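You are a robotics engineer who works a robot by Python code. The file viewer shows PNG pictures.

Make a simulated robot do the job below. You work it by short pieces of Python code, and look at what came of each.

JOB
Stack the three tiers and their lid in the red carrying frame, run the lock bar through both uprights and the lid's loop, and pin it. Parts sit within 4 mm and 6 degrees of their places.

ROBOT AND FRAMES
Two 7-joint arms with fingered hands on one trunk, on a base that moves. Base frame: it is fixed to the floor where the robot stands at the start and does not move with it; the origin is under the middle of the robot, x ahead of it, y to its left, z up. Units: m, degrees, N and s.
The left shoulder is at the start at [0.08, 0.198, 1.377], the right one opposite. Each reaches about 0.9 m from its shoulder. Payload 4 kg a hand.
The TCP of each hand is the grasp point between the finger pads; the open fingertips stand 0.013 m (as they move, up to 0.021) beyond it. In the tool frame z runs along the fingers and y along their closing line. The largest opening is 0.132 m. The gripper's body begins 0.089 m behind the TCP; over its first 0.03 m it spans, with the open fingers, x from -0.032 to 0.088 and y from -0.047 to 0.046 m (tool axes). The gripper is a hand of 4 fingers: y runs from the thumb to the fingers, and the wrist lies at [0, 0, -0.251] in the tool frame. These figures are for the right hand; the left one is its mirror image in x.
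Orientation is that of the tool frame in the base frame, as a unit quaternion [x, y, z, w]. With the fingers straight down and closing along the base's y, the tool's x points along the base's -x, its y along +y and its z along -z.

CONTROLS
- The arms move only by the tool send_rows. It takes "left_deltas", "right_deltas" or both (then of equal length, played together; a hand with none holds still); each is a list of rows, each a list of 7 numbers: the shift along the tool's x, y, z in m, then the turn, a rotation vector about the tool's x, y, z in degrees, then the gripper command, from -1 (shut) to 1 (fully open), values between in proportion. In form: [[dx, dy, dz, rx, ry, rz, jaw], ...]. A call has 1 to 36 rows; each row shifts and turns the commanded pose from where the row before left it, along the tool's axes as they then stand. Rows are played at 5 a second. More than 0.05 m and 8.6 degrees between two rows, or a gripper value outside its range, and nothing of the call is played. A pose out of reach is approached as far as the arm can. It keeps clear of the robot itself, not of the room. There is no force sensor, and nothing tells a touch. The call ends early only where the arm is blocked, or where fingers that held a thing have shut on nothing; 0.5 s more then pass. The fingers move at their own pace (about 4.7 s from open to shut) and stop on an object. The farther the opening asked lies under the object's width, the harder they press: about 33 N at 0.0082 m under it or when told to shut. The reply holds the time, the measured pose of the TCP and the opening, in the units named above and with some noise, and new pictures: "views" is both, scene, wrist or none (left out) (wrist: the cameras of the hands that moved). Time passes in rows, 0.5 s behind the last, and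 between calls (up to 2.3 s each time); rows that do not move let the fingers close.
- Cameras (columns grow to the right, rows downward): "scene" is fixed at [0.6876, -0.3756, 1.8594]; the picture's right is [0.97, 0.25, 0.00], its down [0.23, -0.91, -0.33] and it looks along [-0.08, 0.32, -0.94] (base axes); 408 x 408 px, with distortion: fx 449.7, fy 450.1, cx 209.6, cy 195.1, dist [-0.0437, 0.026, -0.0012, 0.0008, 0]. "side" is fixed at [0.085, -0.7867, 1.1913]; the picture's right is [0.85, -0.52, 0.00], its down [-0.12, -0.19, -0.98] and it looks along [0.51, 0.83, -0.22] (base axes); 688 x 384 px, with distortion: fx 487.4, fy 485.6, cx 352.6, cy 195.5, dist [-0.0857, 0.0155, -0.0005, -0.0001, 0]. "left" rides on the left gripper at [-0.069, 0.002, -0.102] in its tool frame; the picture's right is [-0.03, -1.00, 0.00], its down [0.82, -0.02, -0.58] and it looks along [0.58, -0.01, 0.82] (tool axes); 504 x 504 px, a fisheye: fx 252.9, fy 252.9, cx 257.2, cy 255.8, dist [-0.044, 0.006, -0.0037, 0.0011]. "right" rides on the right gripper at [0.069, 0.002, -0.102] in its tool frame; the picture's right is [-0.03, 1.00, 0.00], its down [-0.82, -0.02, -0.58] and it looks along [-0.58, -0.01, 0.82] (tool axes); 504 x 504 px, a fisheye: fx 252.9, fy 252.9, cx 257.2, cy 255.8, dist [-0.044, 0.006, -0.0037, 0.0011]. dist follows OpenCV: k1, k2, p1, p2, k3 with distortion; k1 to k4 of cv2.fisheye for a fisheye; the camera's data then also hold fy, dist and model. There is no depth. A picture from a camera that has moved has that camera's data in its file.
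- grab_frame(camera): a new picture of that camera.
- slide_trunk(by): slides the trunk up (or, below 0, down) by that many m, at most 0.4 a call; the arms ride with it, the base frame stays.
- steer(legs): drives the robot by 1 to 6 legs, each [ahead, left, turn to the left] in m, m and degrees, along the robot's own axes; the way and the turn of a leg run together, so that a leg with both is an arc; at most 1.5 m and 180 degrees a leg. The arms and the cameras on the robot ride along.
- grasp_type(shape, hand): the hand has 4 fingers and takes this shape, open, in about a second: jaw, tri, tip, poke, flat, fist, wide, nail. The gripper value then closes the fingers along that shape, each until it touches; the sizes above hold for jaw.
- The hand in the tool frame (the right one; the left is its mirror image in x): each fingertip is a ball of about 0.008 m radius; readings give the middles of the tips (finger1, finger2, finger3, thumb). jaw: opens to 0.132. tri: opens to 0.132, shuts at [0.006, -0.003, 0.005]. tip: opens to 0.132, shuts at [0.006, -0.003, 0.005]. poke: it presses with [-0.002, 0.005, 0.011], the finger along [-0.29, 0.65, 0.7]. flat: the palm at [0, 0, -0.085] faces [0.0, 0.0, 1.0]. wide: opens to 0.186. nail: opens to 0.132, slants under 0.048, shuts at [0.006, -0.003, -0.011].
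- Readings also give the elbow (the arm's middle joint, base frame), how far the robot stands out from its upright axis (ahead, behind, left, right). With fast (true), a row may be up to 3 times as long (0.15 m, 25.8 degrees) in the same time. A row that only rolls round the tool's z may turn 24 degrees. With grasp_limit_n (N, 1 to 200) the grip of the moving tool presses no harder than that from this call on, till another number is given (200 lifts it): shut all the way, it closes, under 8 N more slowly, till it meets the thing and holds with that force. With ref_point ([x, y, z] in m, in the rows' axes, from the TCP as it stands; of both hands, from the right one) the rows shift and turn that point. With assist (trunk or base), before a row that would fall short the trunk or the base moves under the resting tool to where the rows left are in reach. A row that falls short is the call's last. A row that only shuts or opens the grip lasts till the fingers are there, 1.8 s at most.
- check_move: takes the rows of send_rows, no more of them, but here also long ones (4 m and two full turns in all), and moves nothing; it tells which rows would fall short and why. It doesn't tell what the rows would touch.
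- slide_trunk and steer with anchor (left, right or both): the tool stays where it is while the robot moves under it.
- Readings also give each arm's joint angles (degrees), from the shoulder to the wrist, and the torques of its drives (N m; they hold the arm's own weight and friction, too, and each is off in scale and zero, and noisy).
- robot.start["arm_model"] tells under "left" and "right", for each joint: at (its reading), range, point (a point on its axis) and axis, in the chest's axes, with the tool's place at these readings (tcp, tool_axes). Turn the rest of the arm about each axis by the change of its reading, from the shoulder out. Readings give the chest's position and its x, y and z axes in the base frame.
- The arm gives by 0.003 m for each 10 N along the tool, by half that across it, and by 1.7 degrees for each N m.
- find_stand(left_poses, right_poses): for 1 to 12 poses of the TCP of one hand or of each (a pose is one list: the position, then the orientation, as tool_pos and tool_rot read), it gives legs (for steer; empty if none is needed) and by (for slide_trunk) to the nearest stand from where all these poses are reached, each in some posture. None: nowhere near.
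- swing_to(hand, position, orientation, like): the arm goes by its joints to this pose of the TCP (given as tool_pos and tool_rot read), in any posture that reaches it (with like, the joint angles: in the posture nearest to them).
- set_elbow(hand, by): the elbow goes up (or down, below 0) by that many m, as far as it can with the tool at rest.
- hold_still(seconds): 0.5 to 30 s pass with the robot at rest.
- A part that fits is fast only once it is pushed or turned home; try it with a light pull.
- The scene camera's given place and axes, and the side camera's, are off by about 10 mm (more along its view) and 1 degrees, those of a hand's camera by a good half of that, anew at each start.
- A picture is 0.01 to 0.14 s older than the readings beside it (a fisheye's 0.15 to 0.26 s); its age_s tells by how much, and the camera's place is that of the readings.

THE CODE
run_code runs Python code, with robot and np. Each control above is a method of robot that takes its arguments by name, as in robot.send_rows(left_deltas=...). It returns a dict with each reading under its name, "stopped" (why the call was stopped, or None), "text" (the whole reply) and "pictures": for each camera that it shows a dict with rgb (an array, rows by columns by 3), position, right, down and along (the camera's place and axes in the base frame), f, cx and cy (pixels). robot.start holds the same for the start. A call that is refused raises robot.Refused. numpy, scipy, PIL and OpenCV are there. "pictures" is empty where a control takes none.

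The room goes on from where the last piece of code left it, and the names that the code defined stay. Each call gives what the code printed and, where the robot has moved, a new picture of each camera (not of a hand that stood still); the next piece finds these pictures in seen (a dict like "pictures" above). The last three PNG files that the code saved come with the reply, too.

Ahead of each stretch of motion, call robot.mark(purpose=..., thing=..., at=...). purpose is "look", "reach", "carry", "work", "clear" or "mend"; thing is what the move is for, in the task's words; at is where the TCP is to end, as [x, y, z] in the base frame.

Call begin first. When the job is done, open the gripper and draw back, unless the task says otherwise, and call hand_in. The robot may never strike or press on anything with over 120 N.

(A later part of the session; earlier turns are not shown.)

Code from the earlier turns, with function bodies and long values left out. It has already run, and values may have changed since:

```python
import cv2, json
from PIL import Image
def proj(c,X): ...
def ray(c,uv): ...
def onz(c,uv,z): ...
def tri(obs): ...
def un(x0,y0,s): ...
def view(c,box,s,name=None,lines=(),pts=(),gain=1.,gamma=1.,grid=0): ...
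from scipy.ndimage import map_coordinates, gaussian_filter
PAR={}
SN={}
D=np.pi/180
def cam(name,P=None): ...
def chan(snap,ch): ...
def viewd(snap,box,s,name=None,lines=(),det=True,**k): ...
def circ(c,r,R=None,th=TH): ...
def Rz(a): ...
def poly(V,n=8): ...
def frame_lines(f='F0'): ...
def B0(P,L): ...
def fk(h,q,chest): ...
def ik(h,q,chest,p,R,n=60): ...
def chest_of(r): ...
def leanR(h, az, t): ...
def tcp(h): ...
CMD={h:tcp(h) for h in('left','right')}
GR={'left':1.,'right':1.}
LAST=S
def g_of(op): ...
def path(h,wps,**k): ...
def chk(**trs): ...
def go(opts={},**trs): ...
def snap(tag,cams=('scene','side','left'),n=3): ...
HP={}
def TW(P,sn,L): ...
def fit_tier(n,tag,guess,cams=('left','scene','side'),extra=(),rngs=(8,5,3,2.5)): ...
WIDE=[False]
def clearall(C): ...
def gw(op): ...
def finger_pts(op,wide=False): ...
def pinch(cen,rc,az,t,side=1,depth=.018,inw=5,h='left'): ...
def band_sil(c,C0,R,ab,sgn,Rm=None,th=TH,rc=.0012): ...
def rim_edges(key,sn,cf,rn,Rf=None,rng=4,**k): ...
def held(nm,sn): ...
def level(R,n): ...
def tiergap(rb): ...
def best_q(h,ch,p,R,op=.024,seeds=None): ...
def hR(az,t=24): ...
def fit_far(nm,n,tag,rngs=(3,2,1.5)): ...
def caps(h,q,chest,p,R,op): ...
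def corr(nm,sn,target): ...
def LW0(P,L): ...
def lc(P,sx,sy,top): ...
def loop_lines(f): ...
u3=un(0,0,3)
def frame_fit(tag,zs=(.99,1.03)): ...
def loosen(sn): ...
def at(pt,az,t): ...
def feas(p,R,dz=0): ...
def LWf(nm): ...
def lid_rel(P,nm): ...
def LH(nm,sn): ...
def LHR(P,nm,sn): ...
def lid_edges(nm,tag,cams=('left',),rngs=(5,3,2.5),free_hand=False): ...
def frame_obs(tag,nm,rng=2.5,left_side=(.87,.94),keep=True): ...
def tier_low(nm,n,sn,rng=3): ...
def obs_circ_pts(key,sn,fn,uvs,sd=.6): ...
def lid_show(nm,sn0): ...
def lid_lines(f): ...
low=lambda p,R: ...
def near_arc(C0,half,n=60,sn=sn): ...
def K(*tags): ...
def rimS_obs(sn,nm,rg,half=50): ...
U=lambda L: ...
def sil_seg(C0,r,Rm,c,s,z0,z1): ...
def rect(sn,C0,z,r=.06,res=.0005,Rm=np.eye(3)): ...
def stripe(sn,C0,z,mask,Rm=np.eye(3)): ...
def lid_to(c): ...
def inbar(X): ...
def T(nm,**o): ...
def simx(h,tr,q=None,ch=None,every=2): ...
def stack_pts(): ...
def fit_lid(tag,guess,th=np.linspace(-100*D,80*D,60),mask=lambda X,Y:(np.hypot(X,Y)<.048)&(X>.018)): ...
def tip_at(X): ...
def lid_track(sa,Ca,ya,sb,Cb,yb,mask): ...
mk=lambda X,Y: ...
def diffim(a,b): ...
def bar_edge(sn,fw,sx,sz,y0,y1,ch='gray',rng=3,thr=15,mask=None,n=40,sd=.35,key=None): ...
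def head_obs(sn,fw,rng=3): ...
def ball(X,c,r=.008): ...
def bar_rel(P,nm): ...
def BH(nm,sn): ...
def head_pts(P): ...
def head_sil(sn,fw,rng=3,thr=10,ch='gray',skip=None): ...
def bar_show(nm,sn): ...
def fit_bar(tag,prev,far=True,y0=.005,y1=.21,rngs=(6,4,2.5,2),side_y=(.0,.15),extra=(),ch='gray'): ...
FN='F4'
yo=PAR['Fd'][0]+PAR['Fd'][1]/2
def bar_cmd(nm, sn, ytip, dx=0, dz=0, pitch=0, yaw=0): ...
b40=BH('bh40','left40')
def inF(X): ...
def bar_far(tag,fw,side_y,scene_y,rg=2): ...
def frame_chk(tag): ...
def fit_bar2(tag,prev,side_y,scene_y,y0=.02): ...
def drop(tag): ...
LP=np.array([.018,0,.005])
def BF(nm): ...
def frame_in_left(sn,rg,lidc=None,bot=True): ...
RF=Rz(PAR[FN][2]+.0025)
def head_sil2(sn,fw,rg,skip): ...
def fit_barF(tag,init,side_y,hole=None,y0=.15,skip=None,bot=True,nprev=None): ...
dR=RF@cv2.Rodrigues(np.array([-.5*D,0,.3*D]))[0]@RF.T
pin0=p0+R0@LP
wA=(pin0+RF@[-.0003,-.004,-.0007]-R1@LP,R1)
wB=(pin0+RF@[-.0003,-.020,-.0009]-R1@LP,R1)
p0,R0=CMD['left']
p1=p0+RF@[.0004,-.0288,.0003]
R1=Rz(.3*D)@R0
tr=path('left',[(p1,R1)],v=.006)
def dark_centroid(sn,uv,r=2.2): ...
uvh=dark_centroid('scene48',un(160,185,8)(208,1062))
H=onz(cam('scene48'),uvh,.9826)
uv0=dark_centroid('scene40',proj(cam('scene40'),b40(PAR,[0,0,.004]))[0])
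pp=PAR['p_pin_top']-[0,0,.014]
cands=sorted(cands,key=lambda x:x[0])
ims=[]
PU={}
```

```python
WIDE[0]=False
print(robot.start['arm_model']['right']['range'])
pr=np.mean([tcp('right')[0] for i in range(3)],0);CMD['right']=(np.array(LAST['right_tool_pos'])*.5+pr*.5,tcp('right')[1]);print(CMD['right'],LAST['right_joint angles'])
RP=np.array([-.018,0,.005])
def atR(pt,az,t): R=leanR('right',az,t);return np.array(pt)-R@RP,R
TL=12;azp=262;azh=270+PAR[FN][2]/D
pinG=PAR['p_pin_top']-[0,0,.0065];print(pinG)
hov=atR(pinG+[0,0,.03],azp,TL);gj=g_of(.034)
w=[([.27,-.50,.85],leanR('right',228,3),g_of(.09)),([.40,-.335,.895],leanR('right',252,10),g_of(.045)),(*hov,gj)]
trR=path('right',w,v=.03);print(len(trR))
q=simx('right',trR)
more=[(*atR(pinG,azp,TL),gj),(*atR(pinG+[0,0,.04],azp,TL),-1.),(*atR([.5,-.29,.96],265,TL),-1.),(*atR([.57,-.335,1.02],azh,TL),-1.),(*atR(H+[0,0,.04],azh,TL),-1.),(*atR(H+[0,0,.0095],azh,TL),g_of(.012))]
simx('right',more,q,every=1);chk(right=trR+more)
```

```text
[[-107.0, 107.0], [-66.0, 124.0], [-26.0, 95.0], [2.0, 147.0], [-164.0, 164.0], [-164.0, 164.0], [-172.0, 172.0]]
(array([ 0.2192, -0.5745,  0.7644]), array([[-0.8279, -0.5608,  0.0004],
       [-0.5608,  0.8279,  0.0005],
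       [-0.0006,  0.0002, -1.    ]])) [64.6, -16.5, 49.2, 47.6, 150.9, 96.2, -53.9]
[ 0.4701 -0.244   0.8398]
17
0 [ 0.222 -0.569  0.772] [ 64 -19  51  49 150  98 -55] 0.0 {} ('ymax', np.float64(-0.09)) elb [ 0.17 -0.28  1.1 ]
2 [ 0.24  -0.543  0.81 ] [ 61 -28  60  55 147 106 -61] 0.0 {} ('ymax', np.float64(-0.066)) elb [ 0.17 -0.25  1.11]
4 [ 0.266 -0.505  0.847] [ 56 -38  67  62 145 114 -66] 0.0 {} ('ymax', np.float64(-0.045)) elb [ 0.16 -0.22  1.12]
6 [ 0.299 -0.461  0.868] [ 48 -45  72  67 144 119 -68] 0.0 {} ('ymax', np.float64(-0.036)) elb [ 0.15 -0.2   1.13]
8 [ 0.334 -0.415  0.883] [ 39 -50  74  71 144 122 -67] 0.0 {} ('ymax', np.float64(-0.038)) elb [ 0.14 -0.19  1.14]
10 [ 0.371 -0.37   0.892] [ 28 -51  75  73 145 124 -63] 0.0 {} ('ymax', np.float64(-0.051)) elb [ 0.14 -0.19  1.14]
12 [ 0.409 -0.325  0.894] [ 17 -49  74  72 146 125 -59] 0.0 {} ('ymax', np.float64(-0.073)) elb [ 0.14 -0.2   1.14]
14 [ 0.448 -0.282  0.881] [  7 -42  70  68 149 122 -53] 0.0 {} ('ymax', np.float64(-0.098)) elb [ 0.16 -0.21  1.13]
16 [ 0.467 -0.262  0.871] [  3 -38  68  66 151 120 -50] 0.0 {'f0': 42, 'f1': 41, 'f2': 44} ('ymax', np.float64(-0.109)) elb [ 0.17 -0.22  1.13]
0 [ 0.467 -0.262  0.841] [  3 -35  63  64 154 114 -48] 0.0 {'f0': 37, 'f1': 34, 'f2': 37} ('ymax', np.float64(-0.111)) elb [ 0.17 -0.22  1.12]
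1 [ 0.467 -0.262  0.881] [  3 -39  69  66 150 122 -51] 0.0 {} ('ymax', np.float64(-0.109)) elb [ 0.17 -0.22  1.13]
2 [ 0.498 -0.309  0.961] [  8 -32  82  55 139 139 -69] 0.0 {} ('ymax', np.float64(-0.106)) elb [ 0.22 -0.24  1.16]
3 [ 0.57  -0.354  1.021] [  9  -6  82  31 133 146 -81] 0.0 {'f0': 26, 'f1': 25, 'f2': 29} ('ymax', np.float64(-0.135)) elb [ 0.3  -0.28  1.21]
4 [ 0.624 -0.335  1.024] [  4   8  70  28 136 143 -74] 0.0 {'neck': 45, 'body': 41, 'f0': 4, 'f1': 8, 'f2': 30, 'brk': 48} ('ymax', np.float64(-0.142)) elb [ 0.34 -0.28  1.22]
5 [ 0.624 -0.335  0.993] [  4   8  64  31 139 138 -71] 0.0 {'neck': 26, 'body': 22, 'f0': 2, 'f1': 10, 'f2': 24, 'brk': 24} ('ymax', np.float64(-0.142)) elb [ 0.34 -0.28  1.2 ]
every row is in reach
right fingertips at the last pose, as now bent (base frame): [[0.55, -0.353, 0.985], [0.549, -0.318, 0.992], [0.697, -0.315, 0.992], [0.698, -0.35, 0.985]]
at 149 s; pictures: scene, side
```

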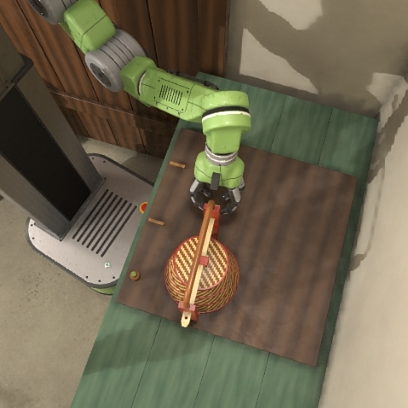

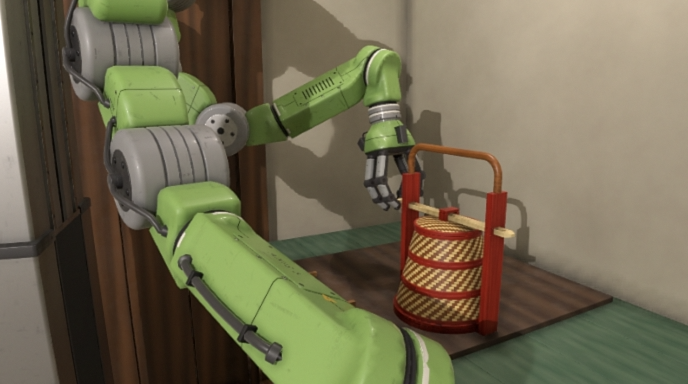

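```python
p0,R0=CMD['left'];pL=p0+RF@[-.03,.11,.015]
robot.mark(purpose='clear',thing='lock bar',at=[float(x) for x in pL])
r=go(left=[(p0,R0,gw(.055))])
if r['left_opening']>.048:
    trL=path('left',[(p0+RF@[0,.03,.002],R0),(pL,R0)],N=10);trL+=[trL[-1]]*(len(trR)-len(trL))
    robot.mark(purpose='reach',thing='pin',at=[float(x) for x in trR[-1][0]])
    r=go(left=trL,right=trR)
snap(49,cams=('scene','side','left','right'),n=4);frame_chk(49)
def cyl_lines(C0,r,z0,z1,c,Rm=np.eye(3)): return [C0+circ([0,0,z],r)@Rm.T for z in(z0,z1)]+[sil_seg(C0,r,Rm,c,s,z0,z1) for s in(-1,1)]
c=cam('right49');tipsW=TW(PAR,'right49',LAST['right_fingertips'])
view(c,(0,0,504,504),3,'a.png',gamma=.8,lines=frame_lines(FN)+cyl_lines(PAR['p_pin_top'],.006,-.016,0,c)+cyl_lines(PAR['p_pin_top'],.010,-.036,-.016,c)+[ball(X,c) for X in tipsW])
```

```text
t 150.0 stopped None chest [0.1367, -0.0012, 1.386]
left tcp [ 0.6178 -0.0696  0.9788] err mm [ 2.  -0.9  1.9] deg [-0.07 -0.35 -0.38] read [0.6162, -0.072, 0.978] open 0.0536 
 q [-10.1, -12.7, 51.1, 79.0, 140.5, 140.2, -20.3] tau [0.19, 9.07, 10.43, 6.29, 0.18, 0.01, 0.07] 
 tips [[-0.0181, 0.0347, 0.0051], [0.0183, 0.0339, 0.0056], [0.0182, -0.0341, 0.0055], [-0.018, -0.0347, 0.006]]
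t 152.6 stopped stopped in row 9 (right hand): the arm was blocked; the commanded pose is now the measured one chest [0.1367, -0.001, 1.3864]
left tcp [0.5994 0.016  0.9883] err mm [ 16.2 -24.5  -3.5] deg [-0.16 -0.23 -0.34] read [0.5979, 0.0157, 0.9883] open 0.0541 
 q [1.8, -26.3, 60.8, 83.9, 136.1, 148.1, -37.1] tau [0.58, 6.7, 9.83, 6.04, 0.28, -0.04, 0.01] 
 tips [[-0.0181, 0.0347, 0.0051], [0.0181, 0.0344, 0.0049], [0.018, -0.0354, 0.0051], [-0.018, -0.0347, 0.006]]
right tcp [ 0.3008 -0.4606  0.8675] err mm [-166.7 -198.2   -3.5] deg [ -6.7    2.98 -27.73] read [0.3004, -0.4599, 0.8693] open 0.0641 
 q [47.8, -44.9, 70.8, 68.5, 143.5, 119.4, -68.2] tau [-5.51, 5.53, 11.44, 5.11, 0.16, 0.13, -0.09] 
 tips [[0.0182, 0.0383, 0.0049], [-0.0181, 0.0389, 0.005], [-0.0172, -0.0394, 0.0058], [0.0174, -0.0413, 0.0055]]
time_s: 152.6
left_tool_pos: [0.5979, 0.0157, 0.9883]
left_tool_rot: [0.712, -0.688, 0.1, 0.095]
left_opening: 0.0541
left_shape: wide
left_fingertips: [[-0.0181, 0.0347, 0.0051], [0.0181, 0.0344, 0.0049], [0.018, -0.0354, 0.0051], [-0.018, -0.0347, 0.006]]
left_joint angles: [1.8, -26.3, 60.8, 83.9, 136.1, 148.1, -37.1]
left_joint torques: [0.58, 6.7, 9.83, 6.04, 0.28, -0.04, 0.01]
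left_elbow: [0.3163, 0.1562, 1.1152]
right_tool_pos: [0.3004, -0.4599, 0.8693]
right_tool_rot: [-0.455, 0.89, 0.02, 0.035]
right_opening: 0.0641
right_shape: jaw
right_fingertips: [[0.0182, 0.0383, 0.0049], [-0.0181, 0.0389, 0.005], [-0.0172, -0.0394, 0.0058], [0.0174, -0.0413, 0.0055]]
right_joint angles: [47.8, -44.9, 70.8, 68.5, 143.5, 119.4, -68.2]
right_joint torques: [-5.51, 5.53, 11.44, 5.11, 0.16, 0.13, -0.09]
right_elbow: [0.1516, -0.2024, 1.13]
left joints allow a turn about the tool's z of: [140.0, -220.0]
right joints allow a turn about the tool's z of: [250.0, 0.0]
trunk travel left (down, up): [-0.795, 0.045]
robot x, y, heading: [0.1336, 0.0026, -15.8]
stands out: [0.509, 0.275, 0.275, 0.498]
chest position: [0.1367, -0.001, 1.3864]
chest axes: [[0.9611, -0.2762, -0.0015], [0.2762, 0.9611, 0.0008], [0.0012, -0.0012, 1.0]]
stopped in row 9 (right hand): the arm was blocked; the commanded pose is now the measured one
F_49 [ 0.6211 -0.2011  0.0367] moved mm,deg [-0.1483  0.608   0.8591]
at 153 s; pictures: scene, right, left, side, a.png
```

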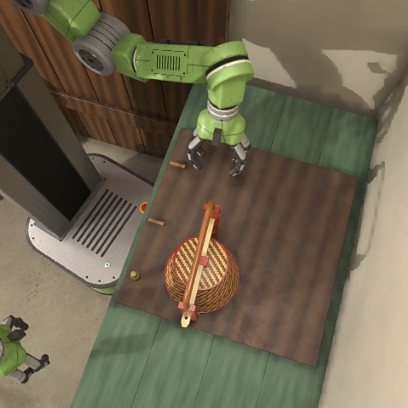

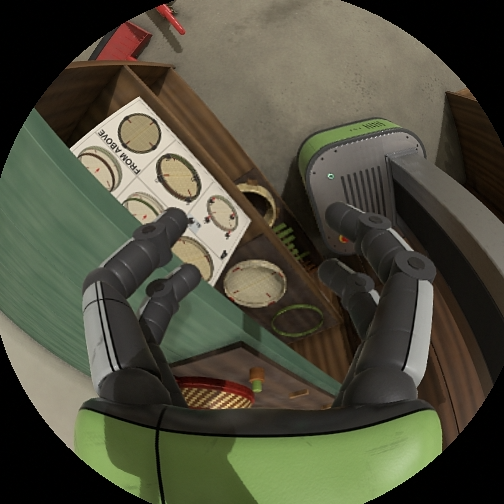

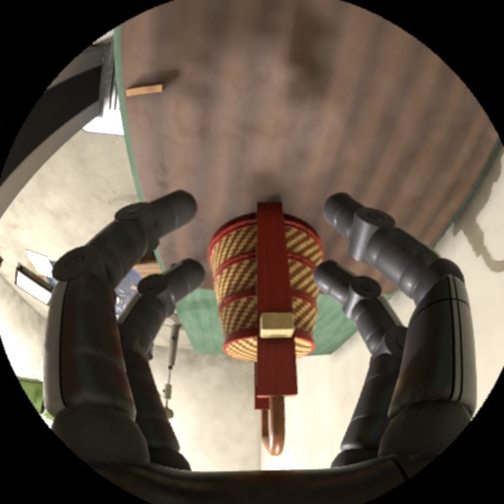

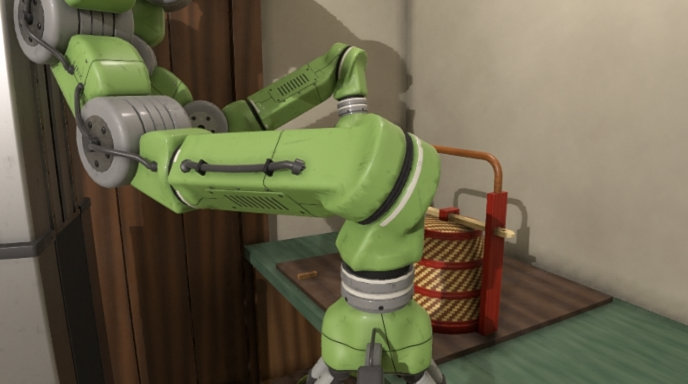

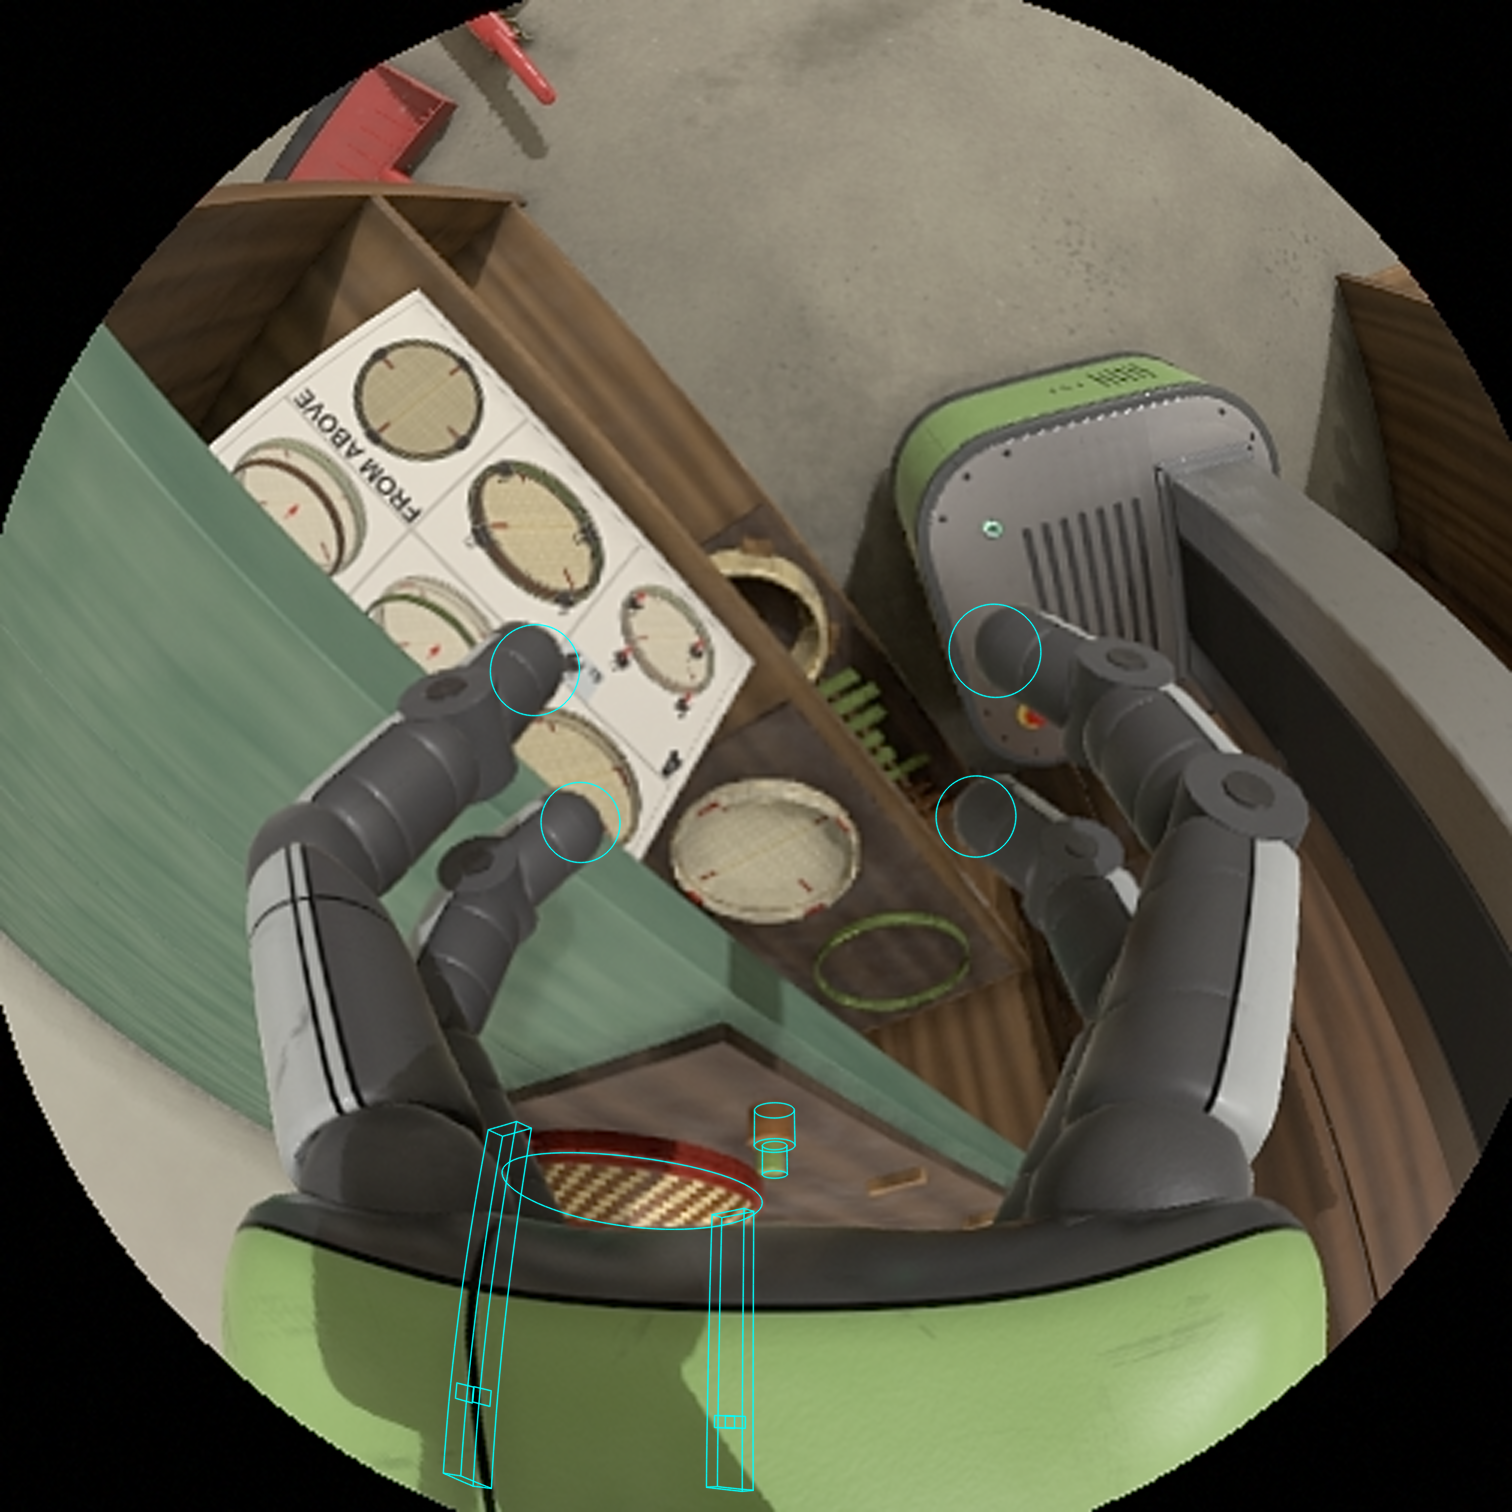

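```python
q=LAST['right_joint angles'];ch=chest_of(LAST)
_,_,pts,ax=fk('right',q,ch)
for i,(p,a) in enumerate(zip(pts,ax)): print(i+1,np.round(p,3),'chest frame',np.round(ch[1].T@(p-ch[0]),3),np.round(ch[1].T@a,2))
_,_,ptl,axl=fk('left',LAST['left_joint angles'],ch)
for i,(p,a) in enumerate(zip(ptl,axl)): print('L',i+1,np.round(p,3),'chest frame',np.round(ch[1].T@(p-ch[0]),3),np.round(ch[1].T@a,2))
snap(50,cams=('scene','side','left','right'),n=4)
view(cam('side50'),(0,0,688,384),2.5,'c.png',gamma=.6,lines=[poly(list(pts)),poly(list(ptl))])
view(cam('scene50'),(0,0,408,408),3,'b.png',gamma=.6,lines=[poly(list(pts)),poly(list(ptl))])
print(HP[49],HP[50])
```

```text
1 [ 0.158 -0.212  1.486] chest frame [ 0.079 -0.197  0.1  ] [ 0. -0. -1.]
2 [ 0.158 -0.212  1.386] chest frame [ 0.079 -0.197  0.   ] [-0.74 -0.67 -0.  ]
3 [ 0.106 -0.106  1.267] chest frame [-0.001 -0.109 -0.119] [-0.74 -0.67 -0.  ]
4 [ 0.152 -0.201  1.132] chest frame [ 0.07  -0.188 -0.254] [-0.74 -0.67 -0.  ]
5 [ 0.196 -0.291  1.104] chest frame [ 0.138 -0.262 -0.282] [ 0.67 -0.74  0.08]
6 [ 0.288 -0.476  1.119] chest frame [ 0.277 -0.415 -0.266] [ 0.88  0.07 -0.47]
7 [ 0.291 -0.471  1.05 ] chest frame [ 0.278 -0.41  -0.336] [ 0.03  0.08 -1.  ]
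L 1 [0.267 0.167 1.487] chest frame [0.079 0.198 0.1  ] [-0.  0.  1.]
L 2 [0.267 0.167 1.387] chest frame [0.079 0.198 0.   ] [ 0.03 -1.    0.  ]
L 3 [0.195 0.186 1.236] chest frame [ 0.005  0.195 -0.15 ] [ 0.03 -1.    0.  ]
L 4 [0.316 0.155 1.118] chest frame [ 0.129  0.199 -0.268] [ 0.03 -1.    0.  ]
L 5 [0.416 0.13  1.133] chest frame [ 0.232  0.203 -0.254] [-0.88 -0.03 -0.48]
L 6 [0.593 0.085 1.231] chest frame [ 0.415  0.208 -0.155] [-0.75  0.6   0.29]
L 7 [0.594 0.066 1.164] chest frame [ 0.421  0.19  -0.222] [-0.09  0.26  0.96]
{'left': (array([0.5994, 0.016 , 0.9883]), array([[ 0.0301, -0.9995,  0.0124],
       [-0.9624, -0.0323, -0.2699],
       [ 0.2701, -0.0038, -0.9628]])), 'right': (array([ 0.3008, -0.4606,  0.8675]), array([[-0.583 , -0.8112,  0.0447],
       [-0.8082,  0.5847,  0.0698],
       [-0.0828,  0.0046, -0.9966]]))} {'left': (array([0.5994, 0.016 , 0.9883]), array([[ 0.0301, -0.9995,  0.0124],
       [-0.9624, -0.0323, -0.2699],
       [ 0.2701, -0.0038, -0.9628]])), 'right': (array([ 0.3008, -0.4606,  0.8675]), array([[-0.583 , -0.8112,  0.0447],
       [-0.8082,  0.5847,  0.0698],
       [-0.0828,  0.0046, -0.9966]]))}
at 153 s; pictures: c.png, b.png
```

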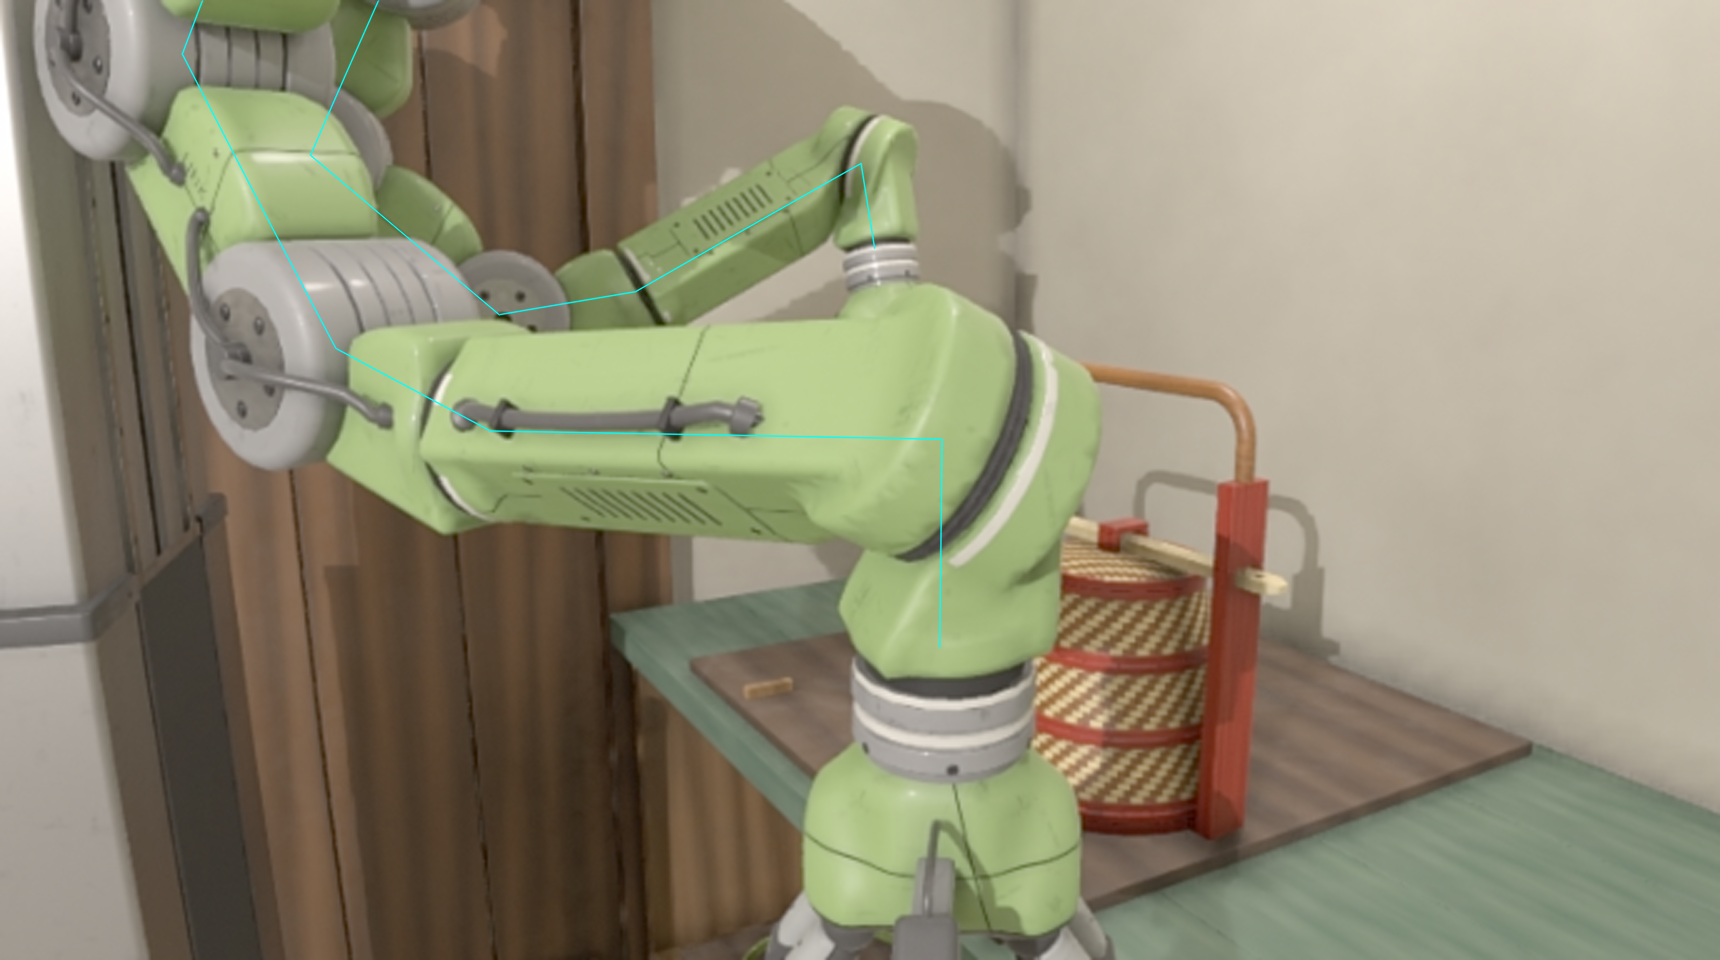

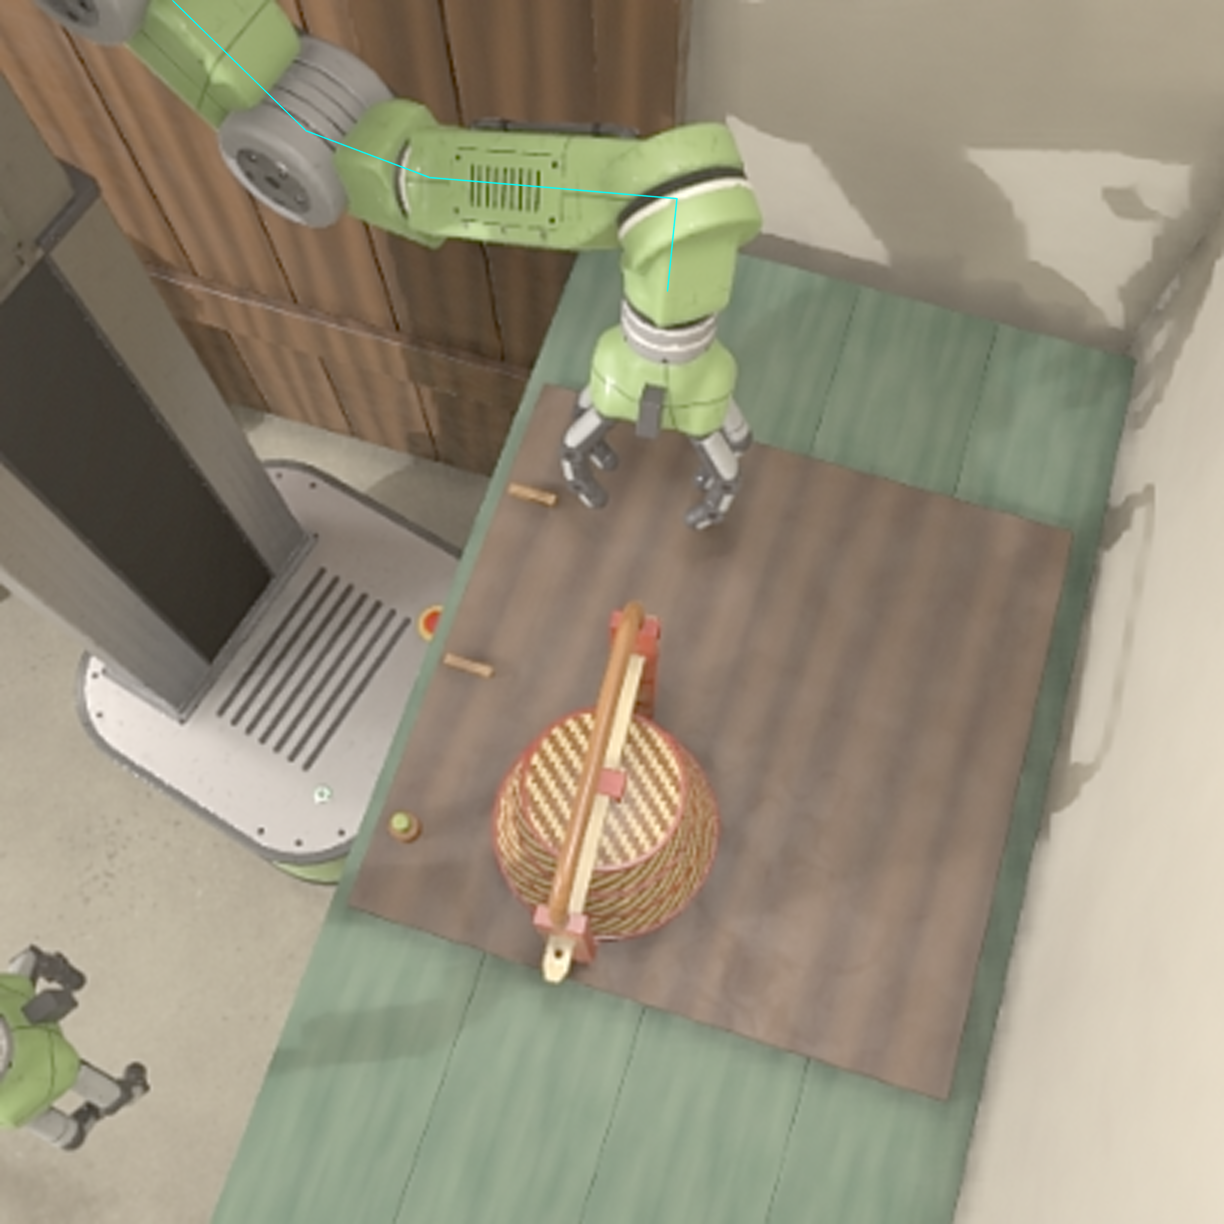

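```python
us25=un(0,0,2.5)
def inC(X): return ch[1].T@(X-ch[0])
X,res=tri([(cam('scene50'),u3(183,718)),(cam('right49'),u3(1160,468))]);print('base FR',inC(X),res)
X,res=tri([(cam('scene50'),u3(92,176)),(cam('side50'),us25(224,497))]);print('collar FL',inC(X),res)
# upper column's front right edge from the side camera
for uv in[(75,585),(40,300)]:
    c=cam('side50');v=ch[1].T@ray(c,us25(*uv));o=inC(c['t'])
    print([np.round(o+v*(y-o[1])/v[1],3) for y in(-.09,-.10,-.11,-.12)])
def drum_clear(q,colx=-.075,coly=.115):
    _,_,pts,ax=fk('right',q,ch);c0=inC(pts[2]);a=ch[1].T@ax[2];u=np.cross(a,[0,0,1.])
    Pn=np.array([c0+s*.06*a+t*.052*u for s in np.linspace(-1,1,25) for t in np.linspace(-1,1,25)])
    dx=Pn[:,0]-colx;dy=np.abs(Pn[:,1])-coly
    return np.where((dx<0)&(dy<0),np.maximum(dx,dy),np.hypot(np.maximum(dx,0),np.maximum(dy,0))).min()
print('now',drum_clear(LAST['right_joint angles']))
GR['right']=g_of(.064);CMD['right']=(np.array(LAST['right_tool_pos'])*.5+.5*CMD['right'][0],CMD['right'][1])
p0=CMD['right'][0]
w=[(p0+[.008,-.03,.003],leanR('right',236,5),g_of(.058)),([.36,-.52,.885],leanR('right',242,7),g_of(.05)),([.45,-.44,.895],leanR('right',252,10),g_of(.04)),([.472,-.335,.888],leanR('right',259,11.5),gj),(*hov,gj)]
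trR=path('right',w,v=.03);print(len(trR))
q=LAST['right_joint angles']
for p,R,g in trR:
    q,e=ik('right',q,ch,p,R);print(np.round(p,3),np.round(q).astype(int),round(e,3),'column',round(drum_clear(q),3),clearall(caps('right',q,ch,p,R,(g+1)*.066)))
chk(right=trR)
```

```text
base FR [-0.0622 -0.1376 -1.1467] [array([-0., -0.]), array([-0.,  0.])]
collar FL [-0.0652  0.1406 -0.3848] [array([0.6, 0.5]), array([-0.9, -0.5])]
[array([-0.085, -0.09 , -0.381]), array([-0.081, -0.1  , -0.378]), array([-0.078, -0.11 , -0.376]), array([-0.074, -0.12 , -0.373])]
[array([-0.083, -0.09 , -0.234]), array([-0.079, -0.1  , -0.234]), array([-0.075, -0.11 , -0.233]), array([-0.072, -0.12 , -0.233])]
now -0.003749136948048973
16
[ 0.302 -0.47   0.869] [ 48 -42  71  66 143 120 -69] 0.0 column -0.001 {}
[ 0.307 -0.488  0.871] [ 49 -38  70  62 143 120 -71] 0.0 column 0.008 {}
[ 0.327 -0.508  0.877] [ 48 -31  70  56 143 122 -74] 0.0 column 0.025 {}
[ 0.352 -0.519  0.884] [ 46 -25  69  52 143 123 -75] 0.0 column 0.043 {}
[ 0.38  -0.515  0.888] [ 42 -22  68  49 143 124 -75] 0.0 column 0.055 {}
[ 0.404 -0.499  0.891] [ 38 -21  68  49 143 125 -73] 0.0 column 0.06 {}
[ 0.424 -0.479  0.893] [ 34 -21  68  49 144 126 -72] 0.0 column 0.061 {}
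[ 0.442 -0.456  0.895] [ 30 -22  69  50 144 126 -70] 0.0 column 0.06 {}
[ 0.454 -0.43   0.895] [ 27 -24  69  52 144 127 -69] 0.0 column 0.055 {}
[ 0.462 -0.403  0.894] [ 23 -26  70  54 145 127 -67] 0.0 column 0.048 {}
[ 0.468 -0.375  0.892] [ 19 -28  70  56 146 126 -64] 0.0 column 0.041 {}
[ 0.472 -0.346  0.889] [ 15 -31  70  58 147 126 -62] 0.0 column 0.032 {}
[ 0.472 -0.318  0.885] [ 11 -33  69  61 148 125 -59] 0.0 column 0.023 {}
[ 0.471 -0.29   0.879] [  7 -35  68  64 149 123 -55] 0.0 column 0.014 {}
[ 0.469 -0.272  0.874] [  4 -37  67  65 150 121 -52] 0.0 column 0.013 {'f0': 45, 'f1': 44, 'f2': 48}
[ 0.467 -0.262  0.871] [  3 -37  67  66 151 121 -51] 0.0 column 0.016 {'f0': 42, 'f1': 41, 'f2': 44}
every row is in reach
right fingertips at the last pose, as now bent (base frame): [[0.426, -0.273, 0.863], [0.431, -0.238, 0.87], [0.508, -0.248, 0.871], [0.505, -0.283, 0.863]]
at 153 s; pictures: scene, side
```

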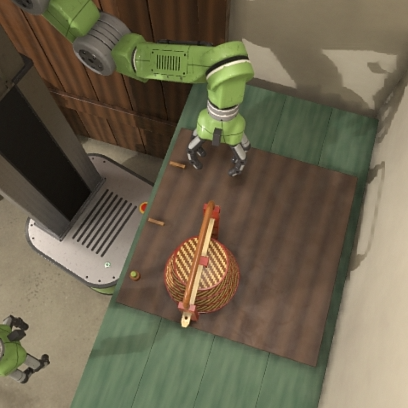

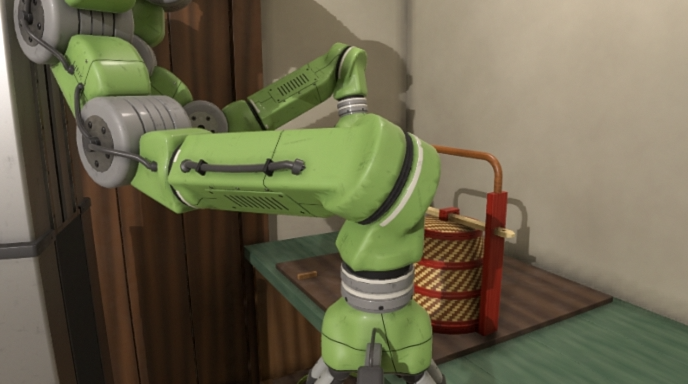

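```python
_,_,pts,ax=fk('right',LAST['right_joint angles'],ch)
for j,uv in((2,(72,40)),(3,(238,355))):
    s=np.linspace(0,.1,201);d=np.linalg.norm(proj(cam('side50'),pts[j]+s[:,None]*ax[j])-us25(*uv),axis=1);print('half length',s[d.argmin()],d.min())
dc=lambda q:drum_clear(q,-.07,.13)
print('now',dc(LAST['right_joint angles']))
azp=290;hov=atR(pinG+[0,0,.03],azp,TL)
w=[(p0+[.004,-.03,.002],leanR('right',236,5),g_of(.058)),([.36,-.515,.882],leanR('right',246,7),g_of(.05)),([.455,-.44,.892],leanR('right',266,10),g_of(.04)),([.482,-.335,.886],leanR('right',282,11.5),gj),(*hov,gj)]
trR=path('right',w,v=.028);print(len(trR))
more=[(*atR(pinG,azp,TL),gj),(*atR(pinG+[0,0,.03],azp,TL),-1.),(*atR([.50,-.275,.93],284,TL),-1.),(*atR([.57,-.33,1.01],azh,TL),-1.),(*atR(H+[0,0,.04],azh,TL),-1.),(*atR(H+[0,0,.0095],azh,TL),g_of(.012))]
q=LAST['right_joint angles']
for p,R,g in trR+more:
    q,e=ik('right',q,ch,p,R);print(np.round(p,3),np.round(q).astype(int),round(e,3),'column',round(dc(q),3),clearall(caps('right',q,ch,p,R,(g+1)*.066)))
chk(right=trR+more)
```

```text
half length 0.0505 1.4384729507736855
half length 0.0455 1.2930020026186209
now -0.010047969425782843
17
[ 0.301 -0.469  0.869] [ 48 -42  71  66 143 120 -69] 0.0 column -0.006 {}
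[ 0.304 -0.487  0.87 ] [ 49 -39  71  63 143 120 -72] 0.0 column 0.002 {}
[ 0.322 -0.505  0.875] [ 48 -32  70  57 143 122 -76] 0.0 column 0.01 {}
[ 0.347 -0.513  0.88 ] [ 46 -27  70  52 143 123 -77] 0.0 column 0.024 {}
[ 0.373 -0.513  0.884] [ 42 -23  69  49 143 124 -79] 0.0 column 0.039 {}
[ 0.398 -0.502  0.887] [ 39 -21  69  47 143 125 -80] 0.0 column 0.047 {}
[ 0.419 -0.485  0.889] [ 35 -20  69  47 143 126 -81] 0.0 column 0.051 {}
[ 0.438 -0.466  0.891] [ 31 -20  69  46 143 126 -81] 0.0 column 0.054 {}
[ 0.453 -0.444  0.892] [ 27 -20  70  46 143 127 -82] 0.0 column 0.054 {}
[ 0.464 -0.419  0.892] [ 23 -21  70  46 143 127 -83] 0.0 column 0.051 {}
[ 0.473 -0.394  0.89 ] [ 20 -23  71  47 143 128 -83] 0.0 column 0.046 {}
[ 0.479 -0.367  0.889] [ 16 -24  71  48 143 128 -83] 0.0 column 0.041 {}
[ 0.482 -0.341  0.887] [ 12 -26  72  49 144 128 -83] 0.0 column 0.034 {}
[ 0.482 -0.314  0.883] [  8 -28  72  51 144 127 -82] 0.0 column 0.025 {}
[ 0.48  -0.287  0.877] [  4 -30  71  53 145 126 -81] 0.0 column 0.017 {'f0': 44, 'f1': 42, 'f2': 41}
[ 0.478 -0.27   0.873] [  2 -31  71  54 146 125 -80] 0.0 column 0.012 {'f0': 38, 'f1': 35, 'f2': 34}
[ 0.476 -0.261  0.871] [  0 -32  71  55 146 125 -79] 0.0 column 0.01 {'f0': 35, 'f1': 32, 'f2': 31}
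[ 0.476 -0.261  0.841] [  0 -29  65  54 149 119 -76] 0.0 column 0.016 {'f0': 31, 'f1': 25, 'f2': 27}
[ 0.476 -0.261  0.871] [  0 -32  71  55 146 125 -79] 0.0 column 0.011 {'f0': 47, 'f1': 39, 'f2': 38}
[ 0.505 -0.293  0.931] [  4 -27  78  50 139 136 -83] 0.0 column 0.025 {'f1': 44, 'f2': 43}
[ 0.57  -0.349  1.011] [  8  -6  79  35 133 146 -81] 0.0 column 0.087 {'body': 49, 'f0': 21, 'f1': 20, 'f2': 24}
[ 0.624 -0.335  1.024] [  4   8  68  30 135 144 -75] 0.0 column 0.126 {'neck': 45, 'body': 41, 'f0': 4, 'f1': 8, 'f2': 30, 'brk': 48}
[ 0.624 -0.335  0.993] [  4   8  63  33 139 139 -72] 0.0 column 0.126 {'neck': 26, 'body': 22, 'f0': 2, 'f1': 10, 'f2': 24, 'brk': 24}
every row is in reach
right fingertips at the last pose, as now bent (base frame): [[0.585, -0.35, 0.986], [0.584, -0.315, 0.994], [0.662, -0.313, 0.994], [0.665, -0.348, 0.987]]
at 153 s; pictures: scene, side
```

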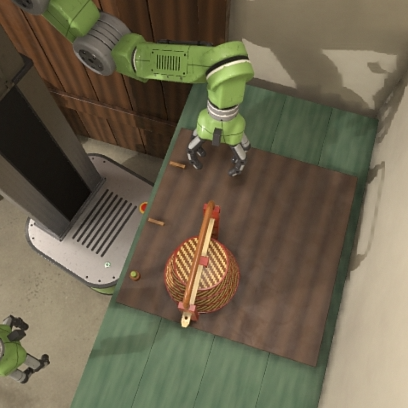

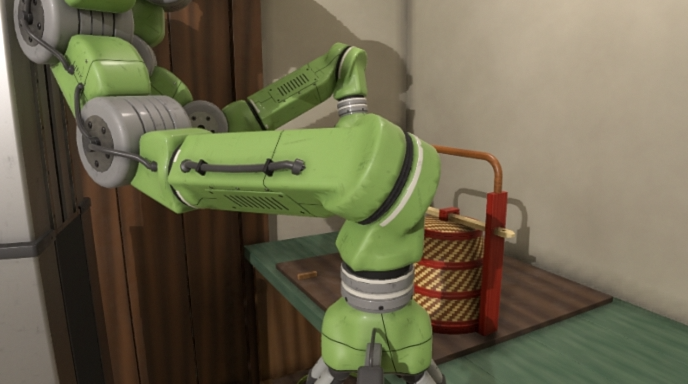

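```python
robot.mark(purpose='reach',thing='pin',at=[float(x) for x in trR[-1][0]])
r=go(right=trR)
snap(51,cams=('scene','side','left','right'),n=5);frame_chk(51)
print('column',dc(LAST['right_joint angles']))
c=cam('right51');tipsW=TW(PAR,'right51',LAST['right_fingertips'])
view(c,(0,0,504,504),3,'a.png',gamma=.8,lines=frame_lines(FN)+cyl_lines(PAR['p_pin_top'],.006,-.016,0,c)+cyl_lines(PAR['p_pin_top'],.010,-.036,-.016,c)+[ball(X,c) for X in tipsW])
```

```text
t 157.1 stopped None chest [0.1376, -0.0002, 1.3861]
right tcp [ 0.4767 -0.2601  0.8707] err mm [ 0.2  1.4 -0.2] deg [ 0.03 -0.04  0.23] read [0.4761, -0.2599, 0.8709] open 0.0343 
 q [0.1, -31.8, 68.9, 57.2, 145.0, 126.5, -79.8] tau [0.38, 5.99, 10.48, 5.27, 0.24, 0.1, -0.01] 
 tips [[0.0184, 0.0244, 0.0053], [-0.018, 0.0255, 0.0049], [-0.0184, -0.0249, 0.0052], [0.0178, -0.0256, 0.0052]]
F_51 [ 0.6209 -0.2023  0.0233] moved mm,deg [-0.2833 -0.577   0.0905]
column 0.011084946046544265
at 157 s; pictures: scene, right, side, a.png
```

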